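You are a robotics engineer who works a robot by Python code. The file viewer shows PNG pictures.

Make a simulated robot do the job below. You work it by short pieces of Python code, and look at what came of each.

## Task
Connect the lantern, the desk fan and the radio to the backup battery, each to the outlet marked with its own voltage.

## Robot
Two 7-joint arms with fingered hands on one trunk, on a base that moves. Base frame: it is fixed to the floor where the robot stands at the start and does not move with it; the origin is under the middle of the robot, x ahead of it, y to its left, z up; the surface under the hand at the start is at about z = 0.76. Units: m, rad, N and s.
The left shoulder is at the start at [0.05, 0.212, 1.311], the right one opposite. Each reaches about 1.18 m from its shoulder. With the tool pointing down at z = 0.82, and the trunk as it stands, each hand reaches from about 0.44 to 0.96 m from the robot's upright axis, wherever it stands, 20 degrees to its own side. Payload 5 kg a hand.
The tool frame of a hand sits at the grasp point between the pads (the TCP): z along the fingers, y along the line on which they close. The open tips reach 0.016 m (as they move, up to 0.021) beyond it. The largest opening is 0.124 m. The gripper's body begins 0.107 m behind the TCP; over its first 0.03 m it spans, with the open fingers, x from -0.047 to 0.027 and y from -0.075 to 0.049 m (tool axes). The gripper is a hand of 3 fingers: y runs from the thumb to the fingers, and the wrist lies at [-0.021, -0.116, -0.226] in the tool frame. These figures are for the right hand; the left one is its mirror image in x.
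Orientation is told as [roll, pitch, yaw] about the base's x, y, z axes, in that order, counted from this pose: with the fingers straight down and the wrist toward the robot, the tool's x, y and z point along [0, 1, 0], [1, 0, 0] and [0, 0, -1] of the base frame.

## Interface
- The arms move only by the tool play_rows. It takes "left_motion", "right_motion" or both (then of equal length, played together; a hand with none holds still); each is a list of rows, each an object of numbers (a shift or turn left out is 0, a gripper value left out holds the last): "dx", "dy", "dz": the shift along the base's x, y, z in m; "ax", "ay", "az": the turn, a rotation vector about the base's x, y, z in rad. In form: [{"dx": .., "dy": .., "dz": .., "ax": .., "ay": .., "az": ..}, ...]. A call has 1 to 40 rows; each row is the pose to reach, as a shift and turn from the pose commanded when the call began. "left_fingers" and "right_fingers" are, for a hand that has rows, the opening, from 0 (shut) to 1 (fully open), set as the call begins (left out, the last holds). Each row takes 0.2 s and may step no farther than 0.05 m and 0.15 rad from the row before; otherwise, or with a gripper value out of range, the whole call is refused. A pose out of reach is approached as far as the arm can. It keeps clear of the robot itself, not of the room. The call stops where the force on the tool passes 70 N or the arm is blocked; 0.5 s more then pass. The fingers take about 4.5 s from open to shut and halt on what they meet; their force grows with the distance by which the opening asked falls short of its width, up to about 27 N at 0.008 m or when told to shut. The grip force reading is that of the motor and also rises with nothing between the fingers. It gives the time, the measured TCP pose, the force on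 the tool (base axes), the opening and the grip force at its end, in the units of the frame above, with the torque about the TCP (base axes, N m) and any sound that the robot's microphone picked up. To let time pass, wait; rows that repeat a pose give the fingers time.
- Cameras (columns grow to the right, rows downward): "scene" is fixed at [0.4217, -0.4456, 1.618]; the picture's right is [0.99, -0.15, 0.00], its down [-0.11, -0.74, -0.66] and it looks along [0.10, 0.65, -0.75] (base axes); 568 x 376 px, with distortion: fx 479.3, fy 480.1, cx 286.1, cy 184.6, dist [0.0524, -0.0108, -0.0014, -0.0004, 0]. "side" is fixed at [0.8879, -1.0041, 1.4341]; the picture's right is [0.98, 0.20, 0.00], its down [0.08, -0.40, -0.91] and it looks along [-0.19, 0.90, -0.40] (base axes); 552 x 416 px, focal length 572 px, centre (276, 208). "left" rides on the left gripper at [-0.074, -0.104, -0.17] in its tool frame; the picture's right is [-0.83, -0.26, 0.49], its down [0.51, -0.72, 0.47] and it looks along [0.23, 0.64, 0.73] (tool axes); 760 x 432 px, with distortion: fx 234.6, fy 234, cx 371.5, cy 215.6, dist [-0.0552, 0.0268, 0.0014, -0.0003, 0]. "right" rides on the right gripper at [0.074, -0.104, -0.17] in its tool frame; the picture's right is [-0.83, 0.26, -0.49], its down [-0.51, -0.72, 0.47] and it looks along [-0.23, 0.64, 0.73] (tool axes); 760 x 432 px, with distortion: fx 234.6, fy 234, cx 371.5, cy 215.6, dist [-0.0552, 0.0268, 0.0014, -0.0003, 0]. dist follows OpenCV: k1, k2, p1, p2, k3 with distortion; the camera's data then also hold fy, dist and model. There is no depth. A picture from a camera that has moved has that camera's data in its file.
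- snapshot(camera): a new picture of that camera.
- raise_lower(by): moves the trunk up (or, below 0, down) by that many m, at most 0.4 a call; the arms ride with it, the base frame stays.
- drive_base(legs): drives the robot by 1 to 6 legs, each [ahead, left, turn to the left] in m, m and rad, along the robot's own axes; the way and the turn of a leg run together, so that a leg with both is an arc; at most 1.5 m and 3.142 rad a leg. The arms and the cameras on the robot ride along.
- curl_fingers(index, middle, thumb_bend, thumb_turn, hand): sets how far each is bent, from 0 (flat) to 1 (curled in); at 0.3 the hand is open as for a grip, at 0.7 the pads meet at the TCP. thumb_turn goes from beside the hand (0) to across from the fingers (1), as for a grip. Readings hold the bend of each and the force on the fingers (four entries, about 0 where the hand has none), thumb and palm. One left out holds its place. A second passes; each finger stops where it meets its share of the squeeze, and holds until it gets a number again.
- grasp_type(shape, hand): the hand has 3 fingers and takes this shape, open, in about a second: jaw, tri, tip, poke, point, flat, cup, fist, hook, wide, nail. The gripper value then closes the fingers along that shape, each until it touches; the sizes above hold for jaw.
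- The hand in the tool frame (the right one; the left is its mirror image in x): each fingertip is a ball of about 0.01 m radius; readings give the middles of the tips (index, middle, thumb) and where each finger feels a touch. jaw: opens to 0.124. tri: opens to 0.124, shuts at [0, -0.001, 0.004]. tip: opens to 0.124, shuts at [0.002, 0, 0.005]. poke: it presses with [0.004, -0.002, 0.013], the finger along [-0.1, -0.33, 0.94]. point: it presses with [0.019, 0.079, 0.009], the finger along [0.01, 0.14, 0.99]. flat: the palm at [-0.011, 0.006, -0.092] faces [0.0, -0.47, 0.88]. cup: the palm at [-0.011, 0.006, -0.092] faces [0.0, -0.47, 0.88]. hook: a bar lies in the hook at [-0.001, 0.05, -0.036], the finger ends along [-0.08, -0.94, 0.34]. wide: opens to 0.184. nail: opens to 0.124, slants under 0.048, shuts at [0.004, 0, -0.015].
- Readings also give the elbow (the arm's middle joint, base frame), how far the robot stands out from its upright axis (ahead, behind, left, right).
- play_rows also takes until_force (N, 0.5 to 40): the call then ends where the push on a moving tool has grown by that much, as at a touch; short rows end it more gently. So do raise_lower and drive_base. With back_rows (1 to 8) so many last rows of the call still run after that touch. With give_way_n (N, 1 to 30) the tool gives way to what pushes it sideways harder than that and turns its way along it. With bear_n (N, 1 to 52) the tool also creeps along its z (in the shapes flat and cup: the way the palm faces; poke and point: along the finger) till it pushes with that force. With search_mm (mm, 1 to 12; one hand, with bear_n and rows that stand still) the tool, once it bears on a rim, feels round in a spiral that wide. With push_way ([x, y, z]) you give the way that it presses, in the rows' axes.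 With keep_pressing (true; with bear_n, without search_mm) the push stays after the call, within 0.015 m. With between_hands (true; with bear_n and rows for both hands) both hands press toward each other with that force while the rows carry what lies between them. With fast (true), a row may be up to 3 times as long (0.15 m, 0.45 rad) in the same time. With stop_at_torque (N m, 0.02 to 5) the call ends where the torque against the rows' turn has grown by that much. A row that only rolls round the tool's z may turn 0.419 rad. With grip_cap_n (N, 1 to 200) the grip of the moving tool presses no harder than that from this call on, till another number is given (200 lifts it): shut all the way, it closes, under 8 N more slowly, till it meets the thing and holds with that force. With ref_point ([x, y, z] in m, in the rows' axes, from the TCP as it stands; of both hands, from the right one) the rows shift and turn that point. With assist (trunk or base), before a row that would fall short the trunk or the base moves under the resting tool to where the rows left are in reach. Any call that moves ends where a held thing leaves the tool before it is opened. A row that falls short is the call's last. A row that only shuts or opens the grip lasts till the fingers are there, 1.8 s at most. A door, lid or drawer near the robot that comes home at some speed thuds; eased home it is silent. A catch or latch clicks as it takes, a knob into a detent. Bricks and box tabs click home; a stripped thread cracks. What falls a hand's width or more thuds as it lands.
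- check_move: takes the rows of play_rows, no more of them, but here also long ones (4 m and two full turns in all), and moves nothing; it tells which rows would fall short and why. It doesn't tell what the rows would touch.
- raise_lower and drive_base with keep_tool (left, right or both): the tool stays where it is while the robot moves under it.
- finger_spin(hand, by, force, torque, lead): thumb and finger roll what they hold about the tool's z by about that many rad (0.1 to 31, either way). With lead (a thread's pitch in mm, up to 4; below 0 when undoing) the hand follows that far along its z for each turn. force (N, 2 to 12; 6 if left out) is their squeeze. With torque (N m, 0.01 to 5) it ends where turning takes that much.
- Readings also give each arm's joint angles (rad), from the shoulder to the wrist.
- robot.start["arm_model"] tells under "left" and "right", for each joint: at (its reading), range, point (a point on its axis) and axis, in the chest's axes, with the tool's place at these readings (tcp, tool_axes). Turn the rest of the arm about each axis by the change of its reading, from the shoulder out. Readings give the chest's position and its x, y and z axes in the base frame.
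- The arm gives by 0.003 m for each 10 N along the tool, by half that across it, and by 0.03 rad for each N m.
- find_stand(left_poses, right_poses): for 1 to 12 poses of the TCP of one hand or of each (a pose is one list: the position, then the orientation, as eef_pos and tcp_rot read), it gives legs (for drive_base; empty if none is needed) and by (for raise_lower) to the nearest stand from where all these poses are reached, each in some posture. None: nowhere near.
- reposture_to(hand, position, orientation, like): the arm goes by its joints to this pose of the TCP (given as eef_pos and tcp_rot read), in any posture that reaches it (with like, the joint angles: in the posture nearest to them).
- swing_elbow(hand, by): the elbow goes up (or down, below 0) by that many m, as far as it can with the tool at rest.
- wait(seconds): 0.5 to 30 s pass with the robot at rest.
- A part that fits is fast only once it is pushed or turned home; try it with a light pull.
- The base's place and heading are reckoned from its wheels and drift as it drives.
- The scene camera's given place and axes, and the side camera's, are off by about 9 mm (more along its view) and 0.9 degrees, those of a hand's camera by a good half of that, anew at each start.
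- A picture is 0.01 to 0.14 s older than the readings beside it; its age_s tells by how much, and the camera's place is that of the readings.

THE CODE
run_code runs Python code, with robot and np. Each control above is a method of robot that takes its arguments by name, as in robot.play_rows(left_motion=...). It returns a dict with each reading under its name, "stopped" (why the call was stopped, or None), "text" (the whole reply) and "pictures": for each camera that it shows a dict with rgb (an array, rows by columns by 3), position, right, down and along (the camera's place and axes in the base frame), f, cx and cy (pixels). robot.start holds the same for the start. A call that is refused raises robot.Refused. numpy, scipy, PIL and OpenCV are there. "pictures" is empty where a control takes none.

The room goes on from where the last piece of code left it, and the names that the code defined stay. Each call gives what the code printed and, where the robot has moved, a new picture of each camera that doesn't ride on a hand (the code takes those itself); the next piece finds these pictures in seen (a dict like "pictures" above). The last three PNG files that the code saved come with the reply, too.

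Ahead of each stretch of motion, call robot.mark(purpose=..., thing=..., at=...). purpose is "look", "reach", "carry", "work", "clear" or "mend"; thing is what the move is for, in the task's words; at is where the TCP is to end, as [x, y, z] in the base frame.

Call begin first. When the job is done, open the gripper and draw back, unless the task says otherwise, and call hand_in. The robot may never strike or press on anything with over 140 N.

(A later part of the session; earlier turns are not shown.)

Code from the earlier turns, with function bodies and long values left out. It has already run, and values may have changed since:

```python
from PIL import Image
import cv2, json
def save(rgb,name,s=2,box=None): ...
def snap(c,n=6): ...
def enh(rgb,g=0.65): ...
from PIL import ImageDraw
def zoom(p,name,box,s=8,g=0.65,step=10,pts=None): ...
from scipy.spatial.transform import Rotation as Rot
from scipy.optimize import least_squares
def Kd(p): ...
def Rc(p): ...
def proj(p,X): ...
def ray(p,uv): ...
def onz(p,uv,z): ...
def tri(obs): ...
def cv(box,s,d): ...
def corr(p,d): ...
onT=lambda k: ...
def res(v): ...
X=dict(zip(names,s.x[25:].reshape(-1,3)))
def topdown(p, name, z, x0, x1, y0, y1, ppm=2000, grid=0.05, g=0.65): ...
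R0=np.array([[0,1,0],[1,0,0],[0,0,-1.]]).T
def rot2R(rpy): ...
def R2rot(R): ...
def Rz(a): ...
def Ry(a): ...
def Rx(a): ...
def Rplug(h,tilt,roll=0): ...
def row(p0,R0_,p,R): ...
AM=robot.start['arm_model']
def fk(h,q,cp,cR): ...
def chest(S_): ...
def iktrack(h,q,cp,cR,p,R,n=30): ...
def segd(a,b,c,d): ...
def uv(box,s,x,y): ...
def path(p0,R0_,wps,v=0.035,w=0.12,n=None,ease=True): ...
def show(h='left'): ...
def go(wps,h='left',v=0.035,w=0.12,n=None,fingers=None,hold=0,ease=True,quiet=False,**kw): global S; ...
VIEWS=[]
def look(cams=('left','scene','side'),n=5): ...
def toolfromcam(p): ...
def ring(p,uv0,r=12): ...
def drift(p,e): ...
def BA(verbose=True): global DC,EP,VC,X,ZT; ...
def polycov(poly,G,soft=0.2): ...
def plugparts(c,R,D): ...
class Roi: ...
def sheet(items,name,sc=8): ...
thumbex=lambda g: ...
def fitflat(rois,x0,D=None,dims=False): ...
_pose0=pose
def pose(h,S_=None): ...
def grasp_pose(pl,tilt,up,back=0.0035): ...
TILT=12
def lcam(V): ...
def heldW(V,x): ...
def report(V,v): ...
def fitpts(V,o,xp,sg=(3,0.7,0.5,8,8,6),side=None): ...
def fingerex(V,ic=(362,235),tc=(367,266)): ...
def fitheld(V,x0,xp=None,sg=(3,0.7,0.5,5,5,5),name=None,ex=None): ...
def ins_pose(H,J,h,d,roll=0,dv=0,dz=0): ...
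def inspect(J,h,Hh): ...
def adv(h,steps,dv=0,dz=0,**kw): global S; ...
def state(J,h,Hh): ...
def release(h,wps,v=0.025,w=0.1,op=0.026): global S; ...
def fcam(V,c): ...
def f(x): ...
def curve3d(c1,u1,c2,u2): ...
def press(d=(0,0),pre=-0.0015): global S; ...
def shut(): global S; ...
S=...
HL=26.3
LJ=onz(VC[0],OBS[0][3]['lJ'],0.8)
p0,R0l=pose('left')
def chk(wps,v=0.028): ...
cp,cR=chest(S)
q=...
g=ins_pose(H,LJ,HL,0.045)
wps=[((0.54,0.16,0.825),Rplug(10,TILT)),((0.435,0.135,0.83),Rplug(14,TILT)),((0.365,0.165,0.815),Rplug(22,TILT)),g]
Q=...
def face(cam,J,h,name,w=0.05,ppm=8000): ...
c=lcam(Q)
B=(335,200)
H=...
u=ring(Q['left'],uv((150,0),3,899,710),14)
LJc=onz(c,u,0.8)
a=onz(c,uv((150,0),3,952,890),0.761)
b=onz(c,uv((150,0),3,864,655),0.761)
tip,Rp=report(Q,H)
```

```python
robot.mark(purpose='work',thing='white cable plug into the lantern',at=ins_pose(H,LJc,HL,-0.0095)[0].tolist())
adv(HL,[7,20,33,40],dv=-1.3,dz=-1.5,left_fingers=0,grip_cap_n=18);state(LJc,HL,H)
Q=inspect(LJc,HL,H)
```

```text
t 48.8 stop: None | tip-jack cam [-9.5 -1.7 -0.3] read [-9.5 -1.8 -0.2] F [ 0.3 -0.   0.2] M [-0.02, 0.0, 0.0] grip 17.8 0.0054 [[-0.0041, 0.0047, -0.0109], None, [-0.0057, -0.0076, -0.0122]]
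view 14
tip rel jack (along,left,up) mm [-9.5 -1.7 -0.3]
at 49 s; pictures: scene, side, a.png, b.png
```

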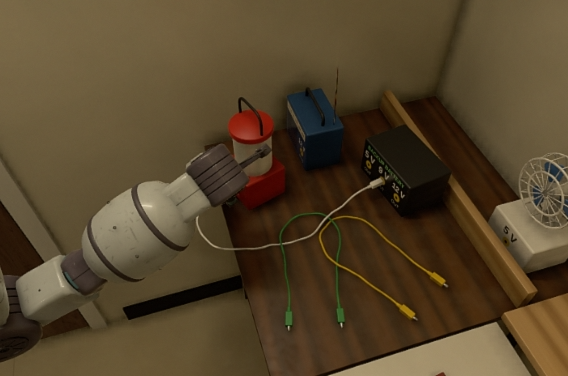

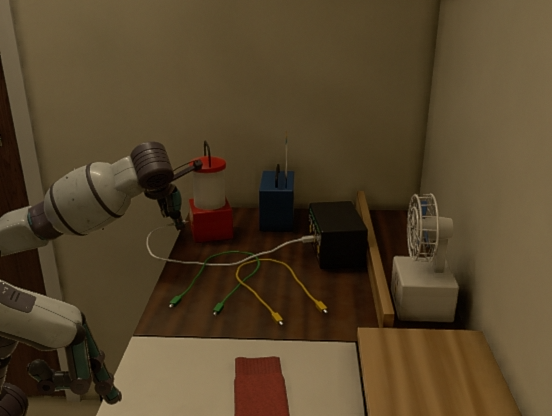

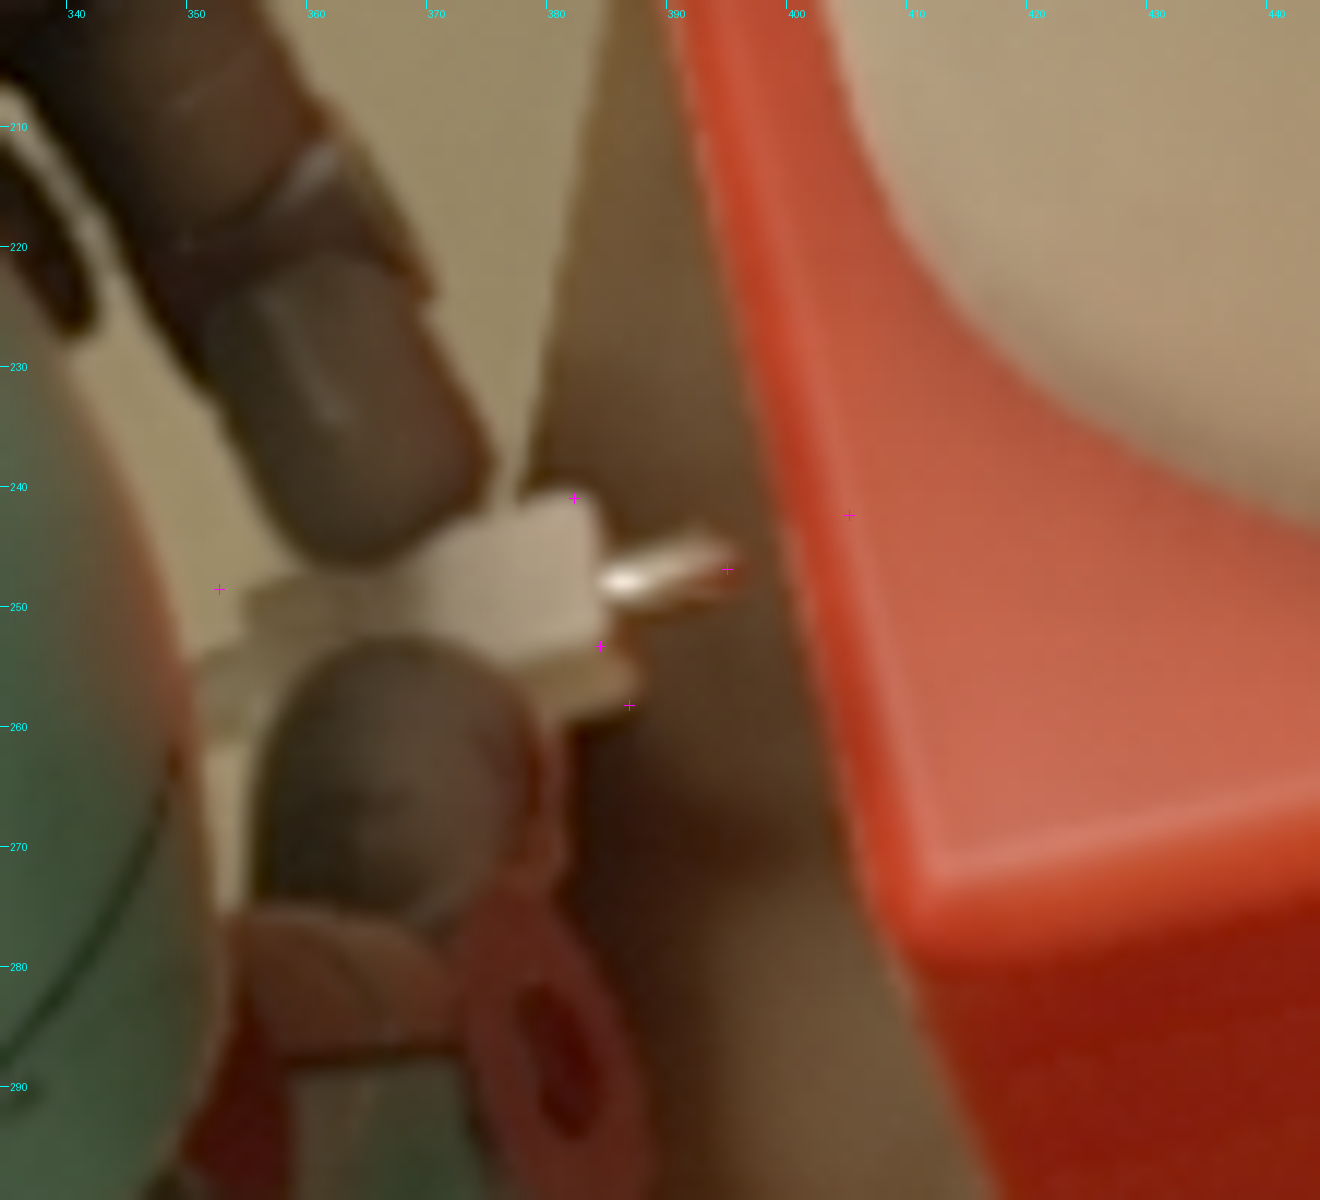

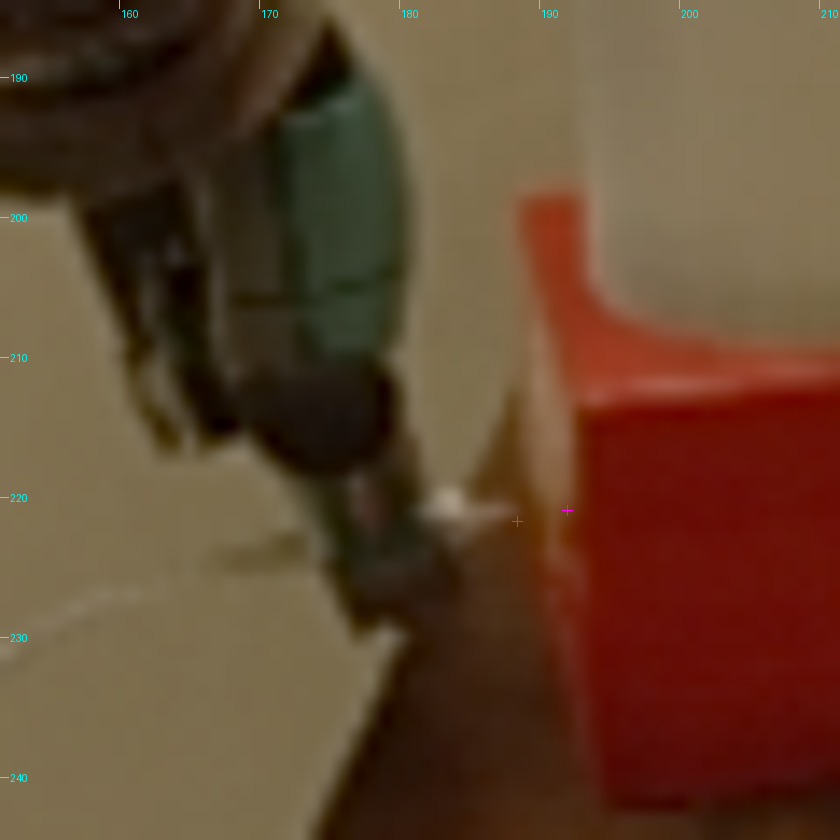

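```python
from scipy.ndimage import map_coordinates
def edge(cam,a,b,n,fn,w=0.006):
    ts=np.arange(-w,w,0.0001);L=np.linspace(a,b,30);im=fn(cam['rgb'])
    pr=np.array([map_coordinates(im,proj(cam,L+t*np.array(n)).T[::-1],order=1).mean() for t in ts])
    mid=(pr[:15].mean()+pr[-15:].mean())/2;return ts[np.argmin(np.abs(pr-mid))]*1e3
red=lambda a:a[...,0]/(a.sum(-1)+1)
for V in VIEWS[13:15]:
    c=lcam(V);T=lambda x,y,z:np.r_[(LJc+Rz(HL)@[x,y,0])[:2],z]
    print('near bottom edge',edge(c,T(0.02,-0.048,0.761),T(0.07,-0.048,0.761),Rz(HL)[:,1],red),'far top edge',edge(c,T(0.006,0.048,0.842),T(0.014,0.048,0.842),Rz(HL)[:,1],red))
```

```text
near bottom edge -2.899999999999992 far top edge 2.400000000000022
near bottom edge -3.699999999999994 far top edge 2.800000000000023
at 49 s; pictures: none, as the robot has not moved
```

```python
adv(HL,[3,6,8,9.5,11,12.5,14,15.5,17,18.5,20],dv=0.0,dz=0.6,until_force=10);state(LJc,HL,H)
Q=inspect(LJc,HL,H)
```

```text
t 51.5 stop: None | tip-jack cam [9.4 0.4 0.7] read [ 8.7 -1.2  2.3] F [-8.1 -0.2  0.1] M [0.03, -0.06, -0.01] grip 17.6 0.0053 [[-0.0037, 0.0056, -0.0112], None, [-0.0048, -0.008, -0.0122]]
view 15
tip rel jack (along,left,up) mm [9.4 0.4 0.7]
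at 52 s; pictures: scene, side, a.png, b.png
```

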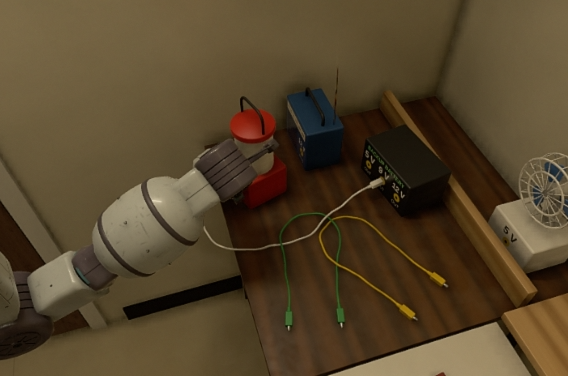

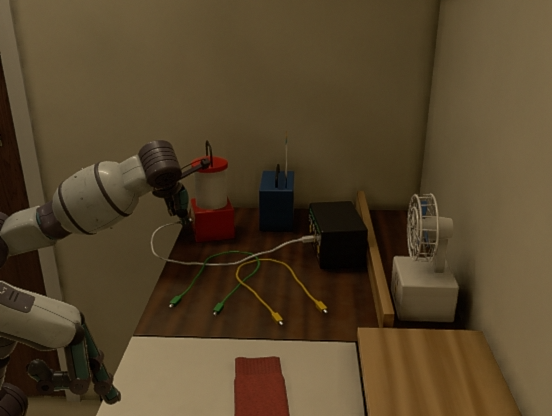

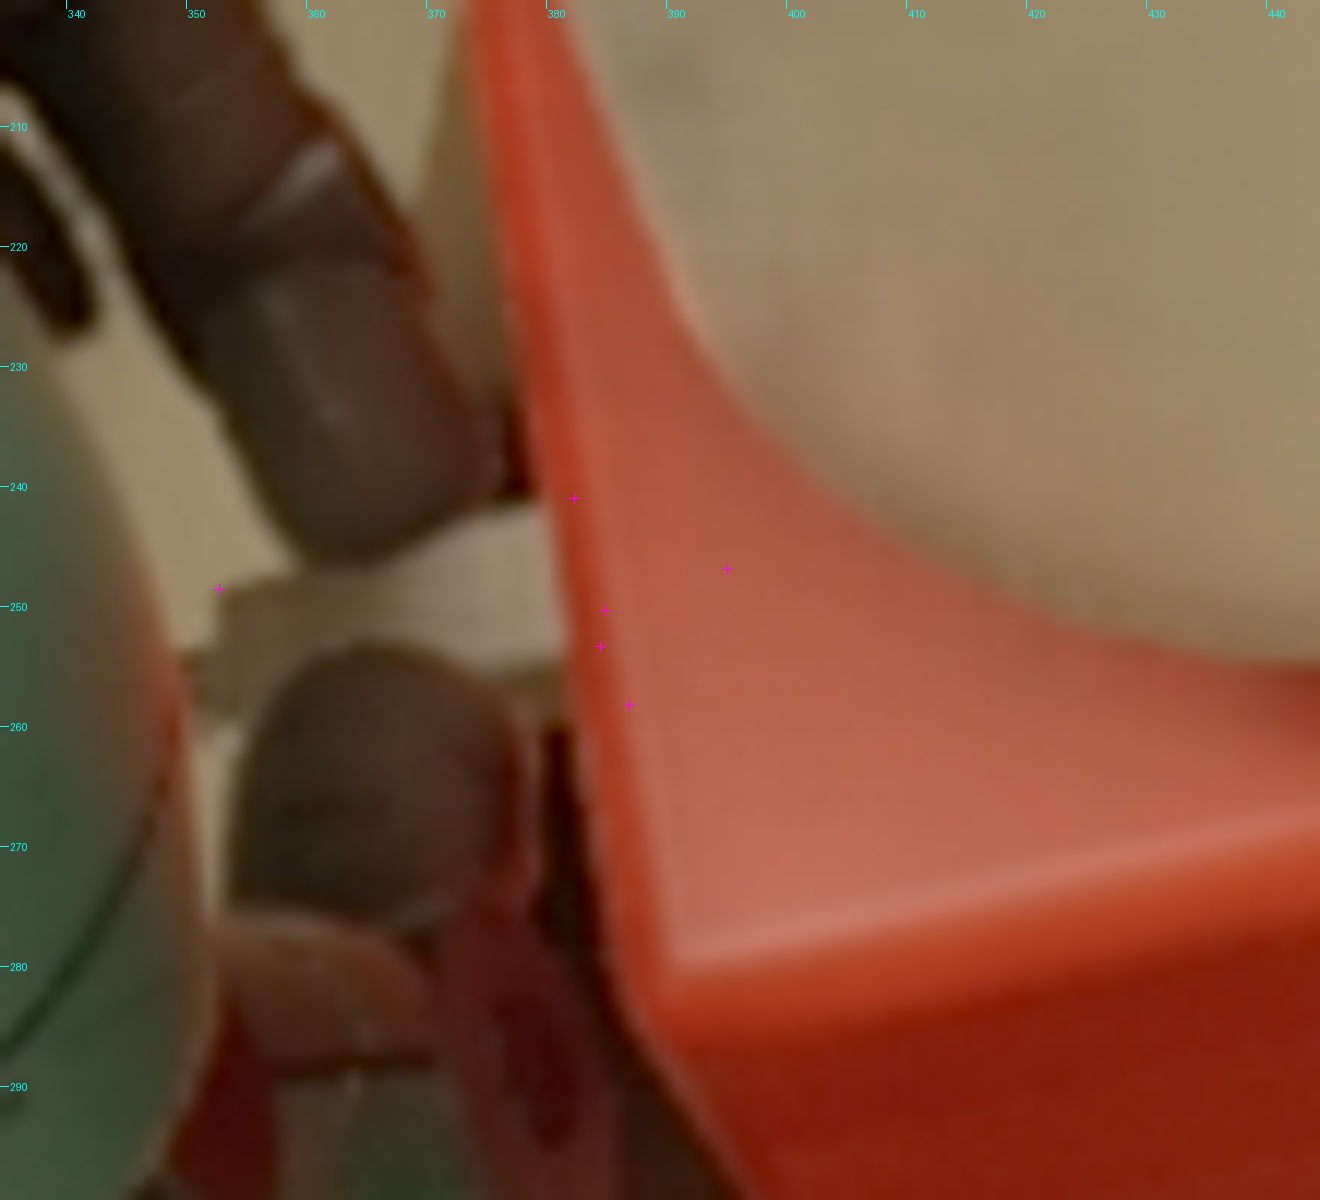

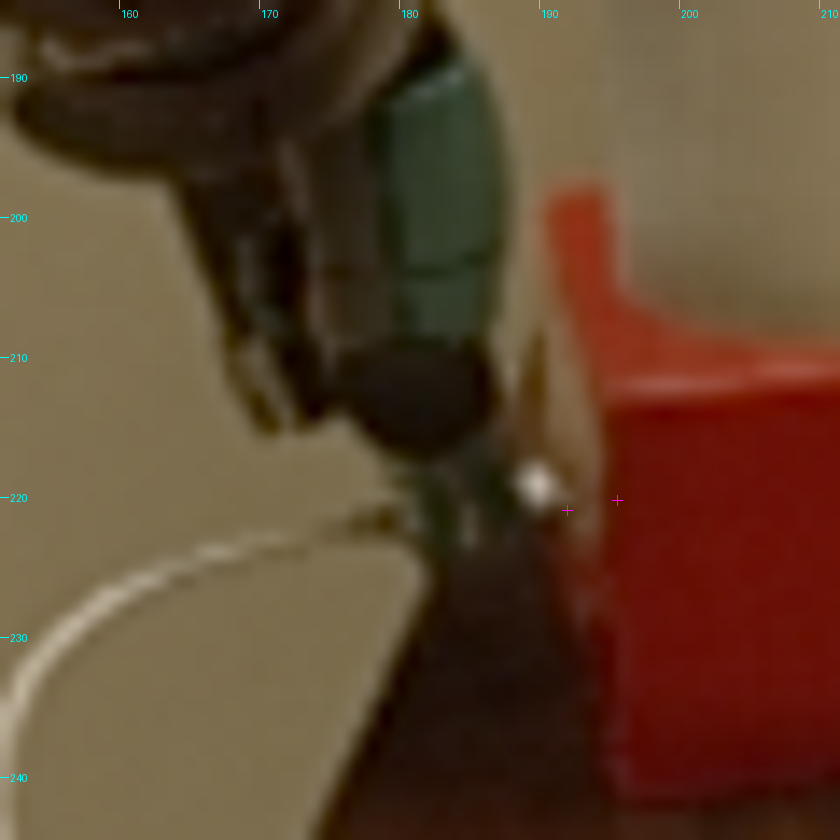

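```python
HS=[(-0.021,-0.116,-0.226,0.056),(-0.021,-0.071,-0.166,0.04),(0.077,-0.112,-0.18,0.024),(0.04,-0.095,-0.172,0.008)]
for t in np.linspace(0,1,4):
    for x in(-0.024,0.006): HS.append((x+0.005*t,-0.05+0.08*t,-0.14+0.05*t,0.02))
NAIL=[(0.011,-0.03,-0.105,0.019),(0.006,-0.042,-0.07,0.016),(0.004,-0.045,-0.048,0.012),(0.003,-0.047,-0.026,0.013),(0.003,-0.02,-0.016,0.011),(0.012,0.035,-0.078,0.012),(0.01,0.047,-0.059,0.011),(0.009,0.058,-0.04,0.012),(0.007,0.038,-0.017,0.011),(0.005,0.018,-0.014,0.01),(-0.016,0.038,-0.033,0.012),(-0.016,0.038,-0.056,0.011),(-0.015,0.008,-0.034,0.012)]
POKE=[(0.011,-0.03,-0.105,0.019),(0.006,-0.048,-0.07,0.016),(0.003,-0.052,-0.035,0.014),(0.012,0.035,-0.078,0.012),(0.009,0.025,-0.036,0.012),(0.005,0.002,0.003,0.01),(-0.016,0.038,-0.033,0.012),(-0.015,0.008,-0.034,0.012)]
def spheres(h,q,cp,cR,fing):
    p,R,pts,axs=fk(h,q,cp,cR);A=np.array(HS+fing);m=[-1,1,1] if h=='left' else [1,1,1]
    out=[np.r_[p+R@(a[:3]*m),a[3]] for a in A]
    d=pts[4]-pts[5];d/=np.linalg.norm(d)
    for s,r in((0.07,0.05),(0.15,0.075),(0.2,0.075),(0.3,0.055),(0.37,0.055)): out.append(np.r_[pts[5]+d*s,r])
    for t in(0,0.25,0.5): out.append(np.r_[pts[3]+(pts[1]-pts[3])*t,0.068])
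    return np.array(out)
def dbox(Sp,c,h,hs):
    l=np.abs((Sp[:,:3]-c)@Rz(h))-hs;return np.linalg.norm(np.maximum(l,0),axis=1)+np.minimum(l.max(1),0)-Sp[:,3]
def dcyl(Sp,c,r,z0,z1):
    l=np.stack([np.hypot(*(Sp[:,:2]-c[:2]).T)-r,np.abs(Sp[:,2]-(z0+z1)/2)-(z1-z0)/2],1);return np.linalg.norm(np.maximum(l,0),axis=1)+np.minimum(l.max(1),0)-Sp[:,3]
ENV=dict(lan=[0.4565,0.2915,26.3],rad=[0.608,0.4015,8.7],bat=[0.786,0.2494,17.8],fan=[0.9865,0.0456,8.7])
def clear(Sp,E=None):
    E=E or ENV;o={}
    at=lambda k,x,y,z:np.r_[np.array(E[k][:2])+Rz(E[k][2])[:2,:2]@[x,y],z]
    o['lan']=np.min([dbox(Sp,at('lan',0,0,0.8015),E['lan'][2],[.05,.05,.0415]),dcyl(Sp,at('lan',0,0,0),.042,.84,.95),dcyl(Sp,at('lan',0,0,0),.047,.945,.965),dbox(Sp,at('lan',0,0,0.985),E['lan'][2],[.004,.046,.022])],0)
    o['rad']=np.minimum(dbox(Sp,at('rad',0,0,0.819),E['rad'][2],[.044,.075,.059]),dbox(Sp,at('rad',0,0,0.892),E['rad'][2],[.005,.06,.016]))
    o['ant']=dcyl(Sp,at('rad',.026,-.056,0),.006,.87,1.028)
    o['bat']=dbox(Sp,at('bat',0,0,0.809),E['bat'][2],[.054,.084,.049])
    o['fan']=np.min([dbox(Sp,at('fan',0,0,0.802),E['fan'][2],[.054,.06,.042]),dbox(Sp,at('fan',-0.012,0,0.937),E['fan'][2],[.02,.068,.068]),dbox(Sp,at('fan',0.022,0,0.9),E['fan'][2],[.018,.02,.058])],0)
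    l=(Sp[:,:3]-[0.9795,0.5441,0.76])@Rz(8.7)
    o['wallL']=-l[:,1]-Sp[:,3];o['wallB']=-l[:,0]-Sp[:,3];o['tab']=dbox(Sp,np.array([0.9795,0.5441,0.38])+Rz(8.7)@[-0.32,-0.75,0],8.7,[.32,.75,.38])
    o['rail']=dbox(Sp,np.array([0.873,0.2183,0.7885]),8.9,[.009,.306,.0285])
    return {k:(round(float(v.min()),3),int(v.argmin())) for k,v in o.items() if v.min()<0.05}
def dss(A,B_):
    d=np.linalg.norm(A[:,None,:3]-B_[None,:,:3],axis=2)-A[:,None,3]-B_[None,:,3];return round(float(d.min()),3),tuple(int(i) for i in np.unravel_index(d.argmin(),d.shape))
def sim(h,wps,fing,v=0.04,other=NAIL,every=1,S_=None,E=None,w=0.12):
    S_=S_ or S;cp,cR=chest(S_);q=np.array(S_[h+'_joint angles']);p0,R0_=_pose0(h,S_);oh='left' if h=='right' else 'right'
    So=spheres(oh,S_[oh+'_joint angles'],cp,cR,other);rows=path(p0,R0_,wps,v,w)
    for i,r in enumerate(rows):
        p=p0+[r['dx'],r['dy'],r['dz']];R=Rot.from_rotvec([r['ax'],r['ay'],r['az']]).as_matrix()@R0_
        q,e,pts=iktrack(h,q,cp,cR,p,R,n=3);Sp=spheres(h,q,cp,cR,fing)
        if i%every==0 or i==len(rows)-1: print(i,np.round(p,3),np.round(q,2),'e %.3f'%e,'elb',np.round(pts[3],2),clear(Sp,E),'arm',dss(Sp,So))
    t=robot.check_move(**{h+'_motion':rows})['text'].split('\n')[0];print(len(rows),t);return 'every row' in t
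print(clear(spheres('left',S['left_joint angles'],*chest(S),NAIL)))
Rr=Rplug(26.3,-15);Cp=np.array([0.4565,0.2915,0.963])+0.028*Rz(26.3)[:,0]
pr=Cp-Rr@[0.005,0.002,0.003]+[0,0,0.01]
wpsR=[((0.62,-0.2,1.05),Rz(60)@R0),((0.57,0.18,1.07),Rplug(15,-10)),(pr+[0.012,-0.01,0.06],Rr),(pr+[0,0,0.012],Rr)]
sim('right',wpsR,POKE,every=2)
```

```text
{'lan': (0.005, 15), 'tab': (0.036, 21)}
0 [ 0.535 -0.534  0.964] [ 1.01  1.35 -0.9   2.34 -2.24  1.   -2.47] e 0.000 elb [ 0.14 -0.93  1.22] {} arm (0.525, (2, 32))
2 [ 0.563 -0.47   0.987] [ 1.11  1.17 -0.91  2.3  -2.18  1.13 -2.58] e 0.000 elb [ 0.21 -0.9   1.17] {} arm (0.508, (2, 32))
4 [ 0.588 -0.398  1.01 ] [ 1.22  0.99 -0.94  2.24 -2.13  1.23 -2.68] e 0.000 elb [ 0.28 -0.85  1.14] {} arm (0.468, (11, 0))
6 [ 0.607 -0.325  1.029] [ 1.32  0.83 -0.99  2.16 -2.08  1.28 -2.77] e 0.000 elb [ 0.34 -0.8   1.13] {} arm (0.412, (11, 0))
8 [ 0.618 -0.252  1.044] [ 1.49  0.71 -1.15  2.07 -2.    1.22 -2.82] e 0.000 elb [ 0.4  -0.75  1.16] {} arm (0.355, (16, 0))
10 [ 0.62  -0.177  1.052] [ 1.69  0.6  -1.37  1.98 -1.89  1.09 -2.86] e 0.000 elb [ 0.45 -0.71  1.22] {} arm (0.296, (16, 0))
12 [ 0.616 -0.099  1.058] [ 1.88  0.45 -1.57  1.85 -1.7   0.92 -2.97] e 0.000 elb [ 0.49 -0.65  1.29] {} arm (0.239, (16, 0))
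14 [ 0.608 -0.02   1.063] [ 1.86  0.28 -1.55  1.69 -1.55  0.95 -3.  ] e 0.008 elb [ 0.52 -0.57  1.28] {} arm (0.183, (17, 0))
16 [0.596 0.059 1.067] [ 1.71  0.08 -1.35  1.49 -1.56  1.15 -3.  ] e 0.018 elb [ 0.52 -0.47  1.22] {} arm (0.136, (17, 0))
18 [0.581 0.134 1.07 ] [ 1.64 -0.14 -1.23  1.24 -1.57  1.3  -3.  ] e 0.027 elb [ 0.5  -0.37  1.19] {} arm (0.097, (17, 2))
20 [0.56  0.206 1.068] [ 1.66 -0.36 -1.18  0.93 -1.53  1.38 -3.  ] e 0.037 elb [ 0.47 -0.27  1.21] {} arm (0.095, (17, 2))
22 [0.515 0.277 1.049] [ 1.67 -0.4  -1.15  0.57 -1.46  1.43 -3.  ] e 0.145 elb [ 0.47 -0.25  1.22] {} arm (0.125, (17, 2))
24 [0.49  0.303 1.004] [ 1.61 -0.4  -1.19  0.52 -1.46  1.39 -3.  ] e 0.186 elb [ 0.46 -0.25  1.19] {} arm (0.115, (17, 2))
25 [0.488 0.305 0.987] [ 1.58 -0.4  -1.2   0.54 -1.47  1.37 -3.  ] e 0.176 elb [ 0.46 -0.25  1.18] {} arm (0.103, (17, 2))
26 right hand would fall short: row 14, 15, 16, 17, 18, 19, 20, 21, 22, 23, 24, 25, 26 (row 14: joint 7 at its end (1 is at the shoulder); short by 0.017 m and 0.035 rad; no clear posture reaches the last pose from here; it does with the base 0.071 m ahead and 0.071 to the left; it does with the tool turned by [0.244, -0.087, -0.052] rad about the base axes; with assist the robot looks for a place from which the rows are in reach)
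at 52 s; pictures: scene, side
```

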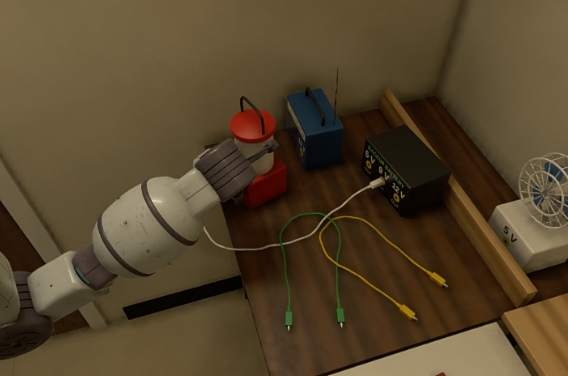

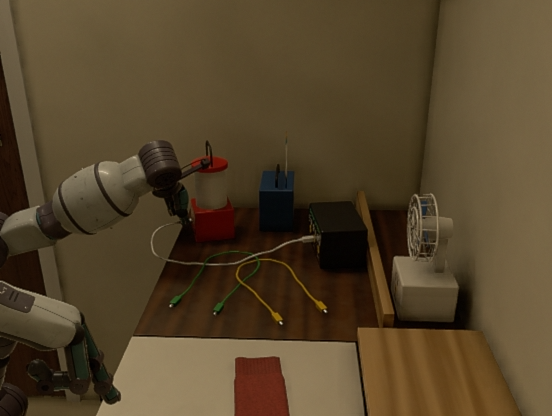

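```python
cp,cR=chest(S);SL=spheres('left',S['left_joint angles'],cp,cR,NAIL)
Cp=np.array([0.4565,0.2915,0.963])+Rz(26.3)@[0.026,-0.012,0]
rg=np.array(AM['right']['range'])
for yaw in(55,70,85,100):
  for pit in(0,12,24):
    for sd in(0,12):
        R=Rz(yaw)@Ry(-pit)@Rx(sd)@R0;p=Cp-R@[0.005,0.002,0.003]+[0,0,0.01]
        q,e,_=iktrack('right',S['right_joint angles'],cp,cR,np.array([0.6,-0.15,1.08]),Rz(45)@R0,n=10)
        q,e,pts=iktrack('right',q,cp,cR,p,R,n=12);Sp=spheres('right',q,cp,cR,POKE)
        if e<0.002: print(yaw,pit,sd,np.round(q,2),'marg %.2f'%np.minimum(q-rg[:,0],rg[:,1]-q).min(),np.round(pts[3],2),dss(Sp,SL))
```

```text
55 0 0 [ 1.49 -0.38 -1.43  1.35 -2.45  1.26 -2.42] marg 0.02 [ 0.44 -0.26  1.13] (0.033, (14, 2))
55 0 12 [ 1.43 -0.33 -1.36  1.35 -2.34  1.16 -2.45] marg 0.07 [ 0.44 -0.28  1.11] (0.026, (14, 2))
55 12 0 [ 1.46 -0.3  -1.5   1.49 -2.65  1.13 -2.28] marg 0.10 [ 0.45 -0.29  1.12] (0.026, (14, 2))
55 12 12 [ 1.33 -0.26 -1.36  1.49 -2.56  1.04 -2.41] marg 0.14 [ 0.43 -0.31  1.06] (0.019, (14, 2))
55 24 12 [ 1.26 -0.19 -1.39  1.57 -2.77  0.87 -2.33] marg 0.09 [ 0.42 -0.34  1.03] (0.011, (1, 0))
70 0 0 [ 1.51 -0.36 -1.42  1.31 -2.27  1.15 -2.73] marg 0.04 [ 0.45 -0.27  1.14] (0.024, (14, 2))
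70 0 12 [ 1.5  -0.33 -1.39  1.26 -2.06  1.06 -2.78] marg 0.07 [ 0.45 -0.28  1.14] (0.02, (14, 2))
70 12 0 [ 1.4  -0.27 -1.4   1.46 -2.47  1.01 -2.68] marg 0.13 [ 0.44 -0.31  1.09] (0.014, (14, 2))
70 12 12 [ 1.41 -0.24 -1.37  1.4  -2.22  0.9  -2.76] marg 0.16 [ 0.45 -0.32  1.09] (0.01, (14, 2))
70 24 0 [ 1.3  -0.2  -1.39  1.55 -2.66  0.84 -2.63] marg 0.20 [ 0.43 -0.34  1.05] (0.01, (14, 2))
70 24 12 [ 1.32 -0.17 -1.37  1.49 -2.35  0.71 -2.76] marg 0.23 [ 0.44 -0.35  1.05] (0.005, (14, 2))
85 0 0 [ 1.72 -0.35 -1.61  1.24 -1.84  0.9  -3.  ] marg 0.00 [ 0.48 -0.27  1.22] (0.02, (14, 2))
85 12 0 [ 1.69 -0.25 -1.64  1.37 -1.97  0.67 -2.9 ] marg 0.11 [ 0.49 -0.31  1.2 ] (0.009, (14, 2))
85 24 0 [ 1.62 -0.17 -1.65  1.46 -2.18  0.48 -2.79] marg 0.22 [ 0.49 -0.35  1.17] (0.003, (14, 2))
at 52 s; pictures: none, as the robot has not moved
```

```python
robot.mark(purpose='work',thing='white cable plug into the lantern',at=ins_pose(H,LJc,HL,-0.016)[0].tolist())
adv(HL,[0,0.7,1.4,1.4,1.4],dz=-1.8);state(LJc,HL,H)
Q=inspect(LJc,HL,H)
```

```text
t 52.6 stop: None | tip-jack cam [12.2  0.  -0.5] read [11.4 -1.4 -0.2] F [-6.6  0.4  2. ] M [0.06, -0.12, 0.0] grip 17.9 0.0054 [[-0.004, 0.0048, -0.0107], None, [-0.0038, -0.0081, -0.0113]]
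view 16
tip rel jack (along,left,up) mm [12.2  0.  -0.5]
at 53 s; pictures: scene, side, a.png, b.png
```

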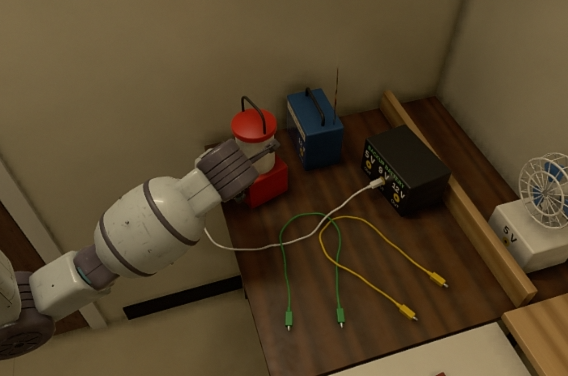

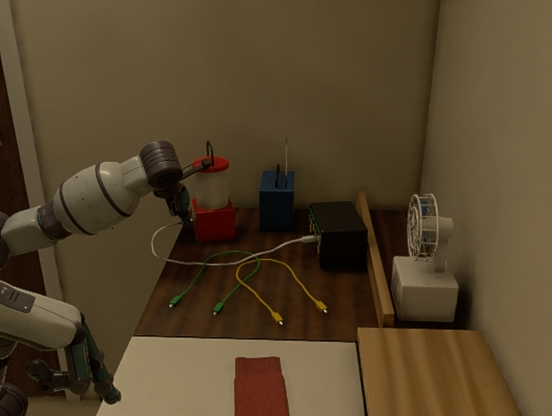

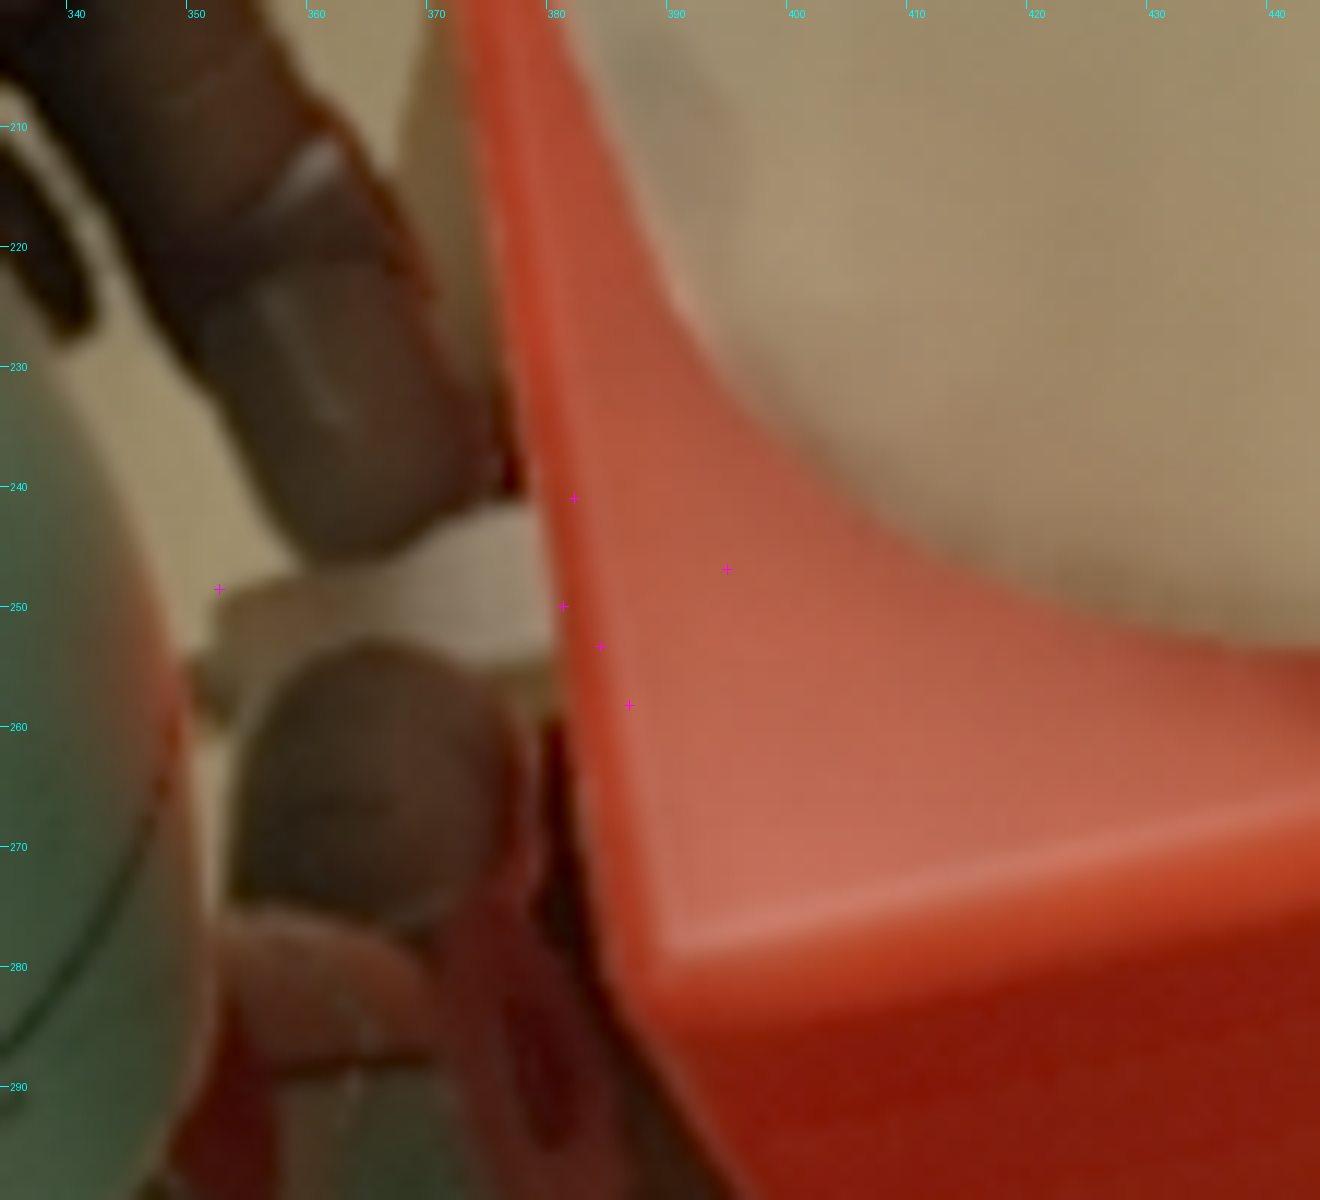

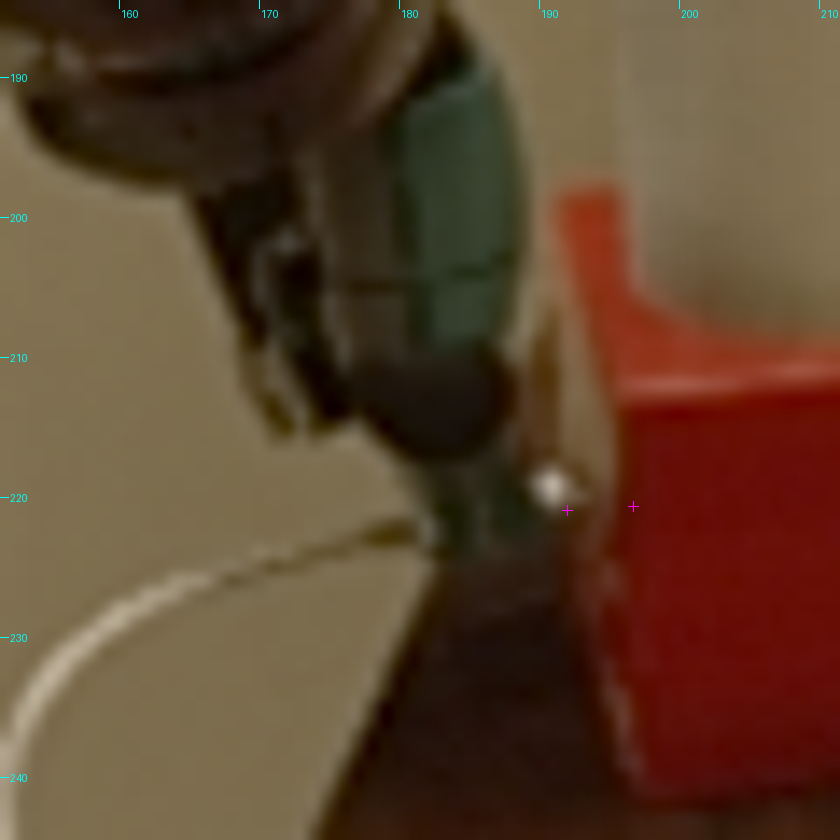

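```python
from scipy.optimize import minimize
ENV['lan']=[0.4585,0.2922,26.3]
POINT=[(0.011,-0.03,-0.105,0.019),(0.012,-0.03,-0.07,0.018),(0.003,-0.02,-0.035,0.014),(0.014,0.035,-0.078,0.012),(0.018,0.068,-0.044,0.012),(0.019,0.0776,-0.001,0.01),(-0.016,0.038,-0.033,0.012),(-0.015,0.008,-0.034,0.012)]
def clearv(Sp,E=None):
    c=clear(Sp,E);return min([v[0] for v in c.values()]+[0.05])
def rawclear(Sp,E=None):
    E=E or ENV;at=lambda k,x,y,z:np.r_[np.array(E[k][:2])+Rz(E[k][2])[:2,:2]@[x,y],z]
    l=(Sp[:,:3]-[0.9795,0.5441,0.76])@Rz(8.7)
    return np.min([dbox(Sp,at('lan',0,0,0.8015),E['lan'][2],[.05,.05,.0415]),dcyl(Sp,at('lan',0,0,0),.042,.84,.95),dcyl(Sp,at('lan',0,0,0),.047,.945,.963),dbox(Sp,at('lan',0,0,0.985),E['lan'][2],[.004,.046,.022]),dbox(Sp,at('rad',0,0,0.819),E['rad'][2],[.044,.075,.059]),dbox(Sp,at('rad',0,0,0.892),E['rad'][2],[.005,.06,.016]),dcyl(Sp,at('rad',.026,-.056,0),.006,.87,1.028),dbox(Sp,at('bat',0,0,0.809),E['bat'][2],[.054,.084,.049]),dbox(Sp,at('fan',0,0,0.802),E['fan'][2],[.054,.06,.042]),dbox(Sp,at('fan',-0.012,0,0.937),E['fan'][2],[.02,.068,.068]),-l[:,1]-Sp[:,3],-l[:,0]-Sp[:,3],dbox(Sp,np.array([0.9795,0.5441,0.38])+Rz(8.7)@[-0.32,-0.75,0],8.7,[.32,.75,.38])],0)
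def bestpose(h,tgt,fing,So,cp,cR,seeds,E=None):
    rg=np.array(AM[h]['range']);it=len(HS)+5;out=[]
    def f(q):
        Sp=spheres(h,q,cp,cR,fing);ce=rawclear(Sp,E);ce[it]=1
        da=(np.linalg.norm(Sp[:,None,:3]-So[None,:,:3],axis=2)-Sp[:,None,3]-So[None,:,3]).min(1)
        return np.r_[(Sp[it,:3]-tgt)*300,np.clip(0.025-ce,0,1)*60,np.clip(0.06-da,0,1)*25,np.clip(0.3-np.minimum(q-rg[:,0],rg[:,1]-q),0,1)*3,(q-q0)*0.05]
    for q0 in seeds:
        q0=np.array(q0);s=least_squares(f,q0,max_nfev=60);q=s.x;Sp=spheres(h,q,cp,cR,fing);p,R,pts,_=fk(h,q,cp,cR);ce=rawclear(Sp,E);ce[it]=1
        print('   cost %.2f'%s.cost,np.round(q,2),'p',np.round(p,3),'rot',np.round(np.degrees(R2rot(R))),'env %.3f'%ce.min(),ce.argmin(),'arm',dss(Sp,So),'elb',np.round(pts[3],2));out.append((s.cost,q,p,R))
    return out
cp,cR=chest(S);SL=spheres('left',S['left_joint angles'],cp,cR,NAIL)
Lc=lambda u,v,z:np.r_[np.array(ENV['lan'][:2])+Rz(26.3)[:2,:2]@[u,v],z]
for nm,t in dict(cap=Lc(0.028,0,0.972),back=Lc(0.06,-0.025,0.832),cyl=Lc(0.052,0,0.87)).items():
    for fn,fg in(('poke',POKE),('point',POINT)):
        print(nm,fn);bestpose('right',t,fg,SL,cp,cR,[[1.4,-0.2,-1.4,1.3,-2.2,0.8,-2.6]])
```

```text
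cap poke
   cost 1.04 [ 1.71 -0.44 -1.57  1.08 -1.8   1.26 -1.65] p [0.484 0.299 0.975] rot [21. 33. 13.] env 0.011 14 arm (0.059, (19, 2)) elb [ 0.46 -0.23  1.22]
cap point
   cost 0.95 [ 1.82 -0.5  -1.58  1.04 -1.67  1.42 -2.75] p [0.474 0.234 1.009] rot [ 2. 29. 67.] env 0.020 19 arm (0.043, (14, 2)) elb [ 0.45 -0.21  1.27]
back poke
   cost 0.38 [ 1.3  -0.27 -1.49  0.88 -1.37  0.7  -2.43] p [0.524 0.29  0.83 ] rot [66. 29. 40.] env 0.016 19 arm (0.059, (2, 2)) elb [ 0.42 -0.3   1.05]
back point
   cost 0.10 [ 1.33 -0.2  -1.5   0.95 -1.16  0.92 -2.71] p [0.487 0.228 0.852] rot [69. 27. 57.] env 0.020 16 arm (0.057, (13, 2)) elb [ 0.44 -0.34  1.06]
cyl poke
   cost 1.94 [ 1.35 -0.34 -1.58  0.72 -0.87  0.8  -2.56] p [0.506 0.309 0.868] rot [85. 39. 51.] env 0.005 14 arm (0.07, (13, 2)) elb [ 0.42 -0.27  1.07]
cyl point
   cost 0.67 [ 1.32 -0.34 -1.36  0.71 -1.06  1.21 -2.58] p [0.481 0.248 0.906] rot [89. 41. 71.] env 0.017 18 arm (0.037, (13, 2)) elb [ 0.42 -0.28  1.07]
at 53 s; pictures: none, as the robot has not moved
```

```python
Rr=rot2R(np.radians([67,27,55]));TP=np.array([0.019,0.0776,-0.001])
at_=lambda u,v,z:(Lc(u,v,z)-Rr@TP,Rr)
wpsR=[((0.60,-0.2,0.93),rot2R(np.radians([35,12,38]))),at_(0.10,-0.14,0.85),at_(0.072,-0.06,0.832),at_(0.068,-0.025,0.83)]
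ok=sim('right',wpsR,POINT,every=1)
```

```text
0 [ 0.534 -0.533  0.958] [ 1.    1.35 -0.91  2.33 -2.22  0.98 -2.46] e 0.000 elb [ 0.14 -0.93  1.22] {} arm (0.526, (2, 32))
1 [ 0.544 -0.503  0.957] [ 1.03  1.27 -0.91  2.3  -2.16  1.01 -2.49] e 0.000 elb [ 0.17 -0.92  1.19] {} arm (0.523, (2, 32))
2 [ 0.556 -0.465  0.955] [ 1.06  1.18 -0.92  2.25 -2.1   1.05 -2.52] e 0.000 elb [ 0.2  -0.9   1.17] {} arm (0.516, (2, 26))
3 [ 0.567 -0.427  0.952] [ 1.09  1.09 -0.93  2.19 -2.04  1.08 -2.55] e 0.000 elb [ 0.23 -0.88  1.14] {} arm (0.486, (17, 0))
4 [ 0.576 -0.389  0.949] [ 1.12  1.   -0.94  2.13 -1.99  1.1  -2.57] e 0.000 elb [ 0.26 -0.85  1.12] {} arm (0.454, (17, 0))
5 [ 0.584 -0.352  0.946] [ 1.14  0.92 -0.96  2.08 -1.94  1.11 -2.58] e 0.000 elb [ 0.29 -0.83  1.1 ] {} arm (0.423, (17, 0))
6 [ 0.591 -0.314  0.942] [ 1.16  0.83 -0.97  2.01 -1.9   1.13 -2.59] e 0.000 elb [ 0.31 -0.8   1.09] {} arm (0.393, (17, 0))
7 [ 0.596 -0.276  0.938] [ 1.17  0.75 -0.99  1.95 -1.86  1.14 -2.59] e 0.000 elb [ 0.33 -0.77  1.07] {} arm (0.364, (17, 0))
8 [ 0.599 -0.238  0.934] [ 1.18  0.68 -1.    1.89 -1.83  1.15 -2.59] e 0.000 elb [ 0.35 -0.74  1.06] {} arm (0.335, (17, 0))
9 [ 0.6  -0.2   0.93] [ 1.19  0.6  -1.02  1.83 -1.81  1.15 -2.58] e 0.000 elb [ 0.37 -0.71  1.05] {} arm (0.308, (17, 0))
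10 [ 0.6   -0.161  0.925] [ 1.2   0.52 -1.03  1.76 -1.78  1.16 -2.57] e 0.000 elb [ 0.38 -0.68  1.04] {} arm (0.282, (17, 0))
11 [ 0.599 -0.121  0.92 ] [ 1.2   0.44 -1.04  1.68 -1.74  1.17 -2.56] e 0.000 elb [ 0.4  -0.64  1.03] {} arm (0.258, (17, 0))
12 [ 0.597 -0.081  0.914] [ 1.2   0.36 -1.05  1.59 -1.69  1.18 -2.57] e 0.000 elb [ 0.41 -0.61  1.02] {} arm (0.236, (17, 0))
13 [ 0.595 -0.04   0.907] [ 1.2   0.27 -1.06  1.48 -1.65  1.19 -2.58] e 0.000 elb [ 0.41 -0.57  1.01] {} arm (0.21, (17, 2))
14 [ 0.592 -0.     0.9  ] [ 1.2   0.18 -1.06  1.37 -1.6   1.2  -2.61] e 0.000 elb [ 0.42 -0.52  1.01] {} arm (0.185, (17, 2))
15 [0.588 0.038 0.892] [ 1.2   0.1  -1.07  1.26 -1.56  1.21 -2.63] e 0.000 elb [ 0.42 -0.48  1.01] {} arm (0.166, (17, 2))
16 [0.583 0.076 0.885] [ 1.2   0.01 -1.07  1.15 -1.54  1.22 -2.66] e 0.000 elb [ 0.42 -0.44  1.01] {} arm (0.154, (17, 2))
17 [0.578 0.11  0.877] [ 1.21 -0.06 -1.07  1.05 -1.52  1.21 -2.69] e 0.000 elb [ 0.42 -0.41  1.01] {} arm (0.136, (14, 2))
18 [0.572 0.142 0.87 ] [ 1.21 -0.13 -1.08  0.96 -1.52  1.2  -2.71] e 0.000 elb [ 0.42 -0.37  1.02] {} arm (0.119, (14, 2))
19 [0.551 0.17  0.861] [ 1.2  -0.17 -1.1   0.95 -1.53  1.16 -2.7 ] e 0.000 elb [ 0.41 -0.36  1.01] {} arm (0.101, (14, 2))
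20 [0.518 0.195 0.853] [ 1.17 -0.18 -1.15  0.99 -1.55  1.11 -2.66] e 0.000 elb [ 0.4  -0.35  1.01] {'lan': (0.023, 17)} arm (0.077, (13, 2))
21 [0.499 0.219 0.85 ] [ 1.18 -0.21 -1.2   0.98 -1.53  1.06 -2.64] e 0.000 elb [ 0.4  -0.34  1.01] {'lan': (0.009, 17), 'rad': (0.041, 17)} arm (0.063, (13, 2))
22 [0.492 0.233 0.849] [ 1.2  -0.23 -1.25  0.96 -1.5   1.03 -2.64] e 0.000 elb [ 0.4  -0.33  1.02] {'lan': (0.008, 17), 'rad': (0.035, 16)} arm (0.059, (13, 2))
23 every row is in reach
at 53 s; pictures: scene, side
```

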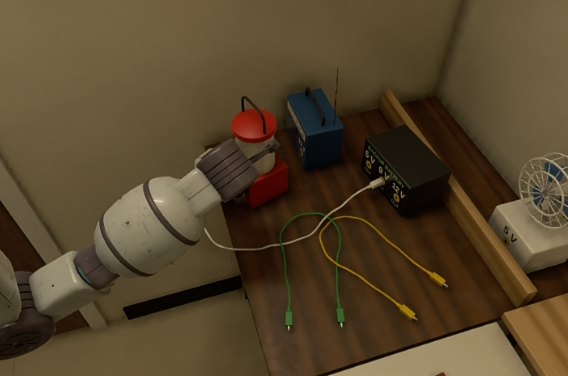

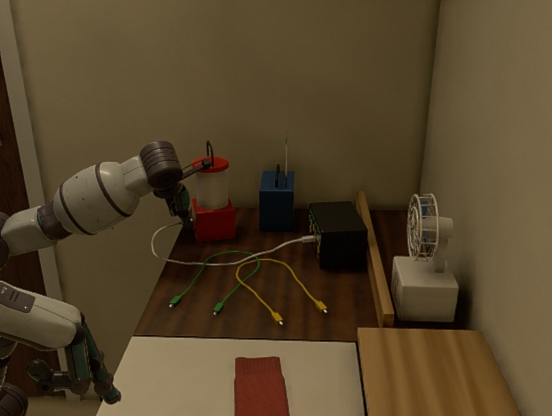

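```python
robot.mark(purpose='reach',thing='lantern, to steady it',at=wpsR[-1][0].tolist())
S=robot.grasp_type(shape='point',hand='right');show('right')
go(wpsR[:2],h='right',v=0.038)
state(LJc,HL,H)
Q=look(('right','left','side','scene'))
Sp=spheres('right',S['right_joint angles'],*chest(S),POINT)
zoom(Q['right'],'a.png',(0,0,760,432),2,step=50,pts=proj(fcam(Q,'right'),Sp[12:20,:3]))
zoom(Q['left'],'b.png',(0,0,760,432),2,step=50,pts=proj(fcam(Q,'left'),Sp[12:20,:3]))
```

```text
t 54.2 stop None pos [ 0.5285 -0.5482  0.9588] rot [-0.003  0.005  0.346] F [0.3, 0.7, 0.2] M [0.01, -0.03, 0.01] open 0.0 grip 0.0 [0.1, 0.1, 0.1, 0.0, 0.0, 0.0]
   tips [[0.019, 0.0822, -0.0022], [-0.0142, -0.0091, -0.0663], [0.0237, 0.039, -0.0308]] q [ 0.984  1.398 -0.908  2.347 -2.257  0.96  -2.436] elbow [ 0.1308 -0.9286  1.2327]
    left_touch : [[-0.0022, 0.0047, -0.01], None, [0.0006, -0.0071, -0.01]]
    stops so far : 1
t 59.4 stop None pos [0.5706 0.1437 0.8667] rot [1.165 0.471 0.958] F [-0.7, 0.5, 0.6] M [-0.01, -0.02, 0.01] open 0.0 grip 0.0 [0.0, 0.0, 0.0, 0.0, 0.1, 0.1]
   tips [[0.0193, 0.078, 0.0005], [-0.0141, -0.0093, -0.0687], [0.0225, 0.0368, -0.0323]] q [ 1.274 -0.101 -1.218  0.958 -1.372  1.119 -2.73 ] elbow [ 0.4351 -0.3851  1.0351]
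    left_touch : [[-0.0019, 0.0051, -0.0099], None, [-0.001, -0.0082, -0.0122]]
    right joints allow a turn about the tool's z of : [1.222, -0.175]
    stops so far : 1
t 59.4 stop: None | tip-jack cam [12.6  0.  -0.4] read [11.8 -1.4 -0.1] F [-3.3 -0.8  2.9] M [0.01, -0.07, -0.02] grip 17.9 0.0051 [[-0.0019, 0.0051, -0.0099], None, [-0.001, -0.0082, -0.0122]]
view 17
at 59 s; pictures: scene, side, a.png, b.png
```

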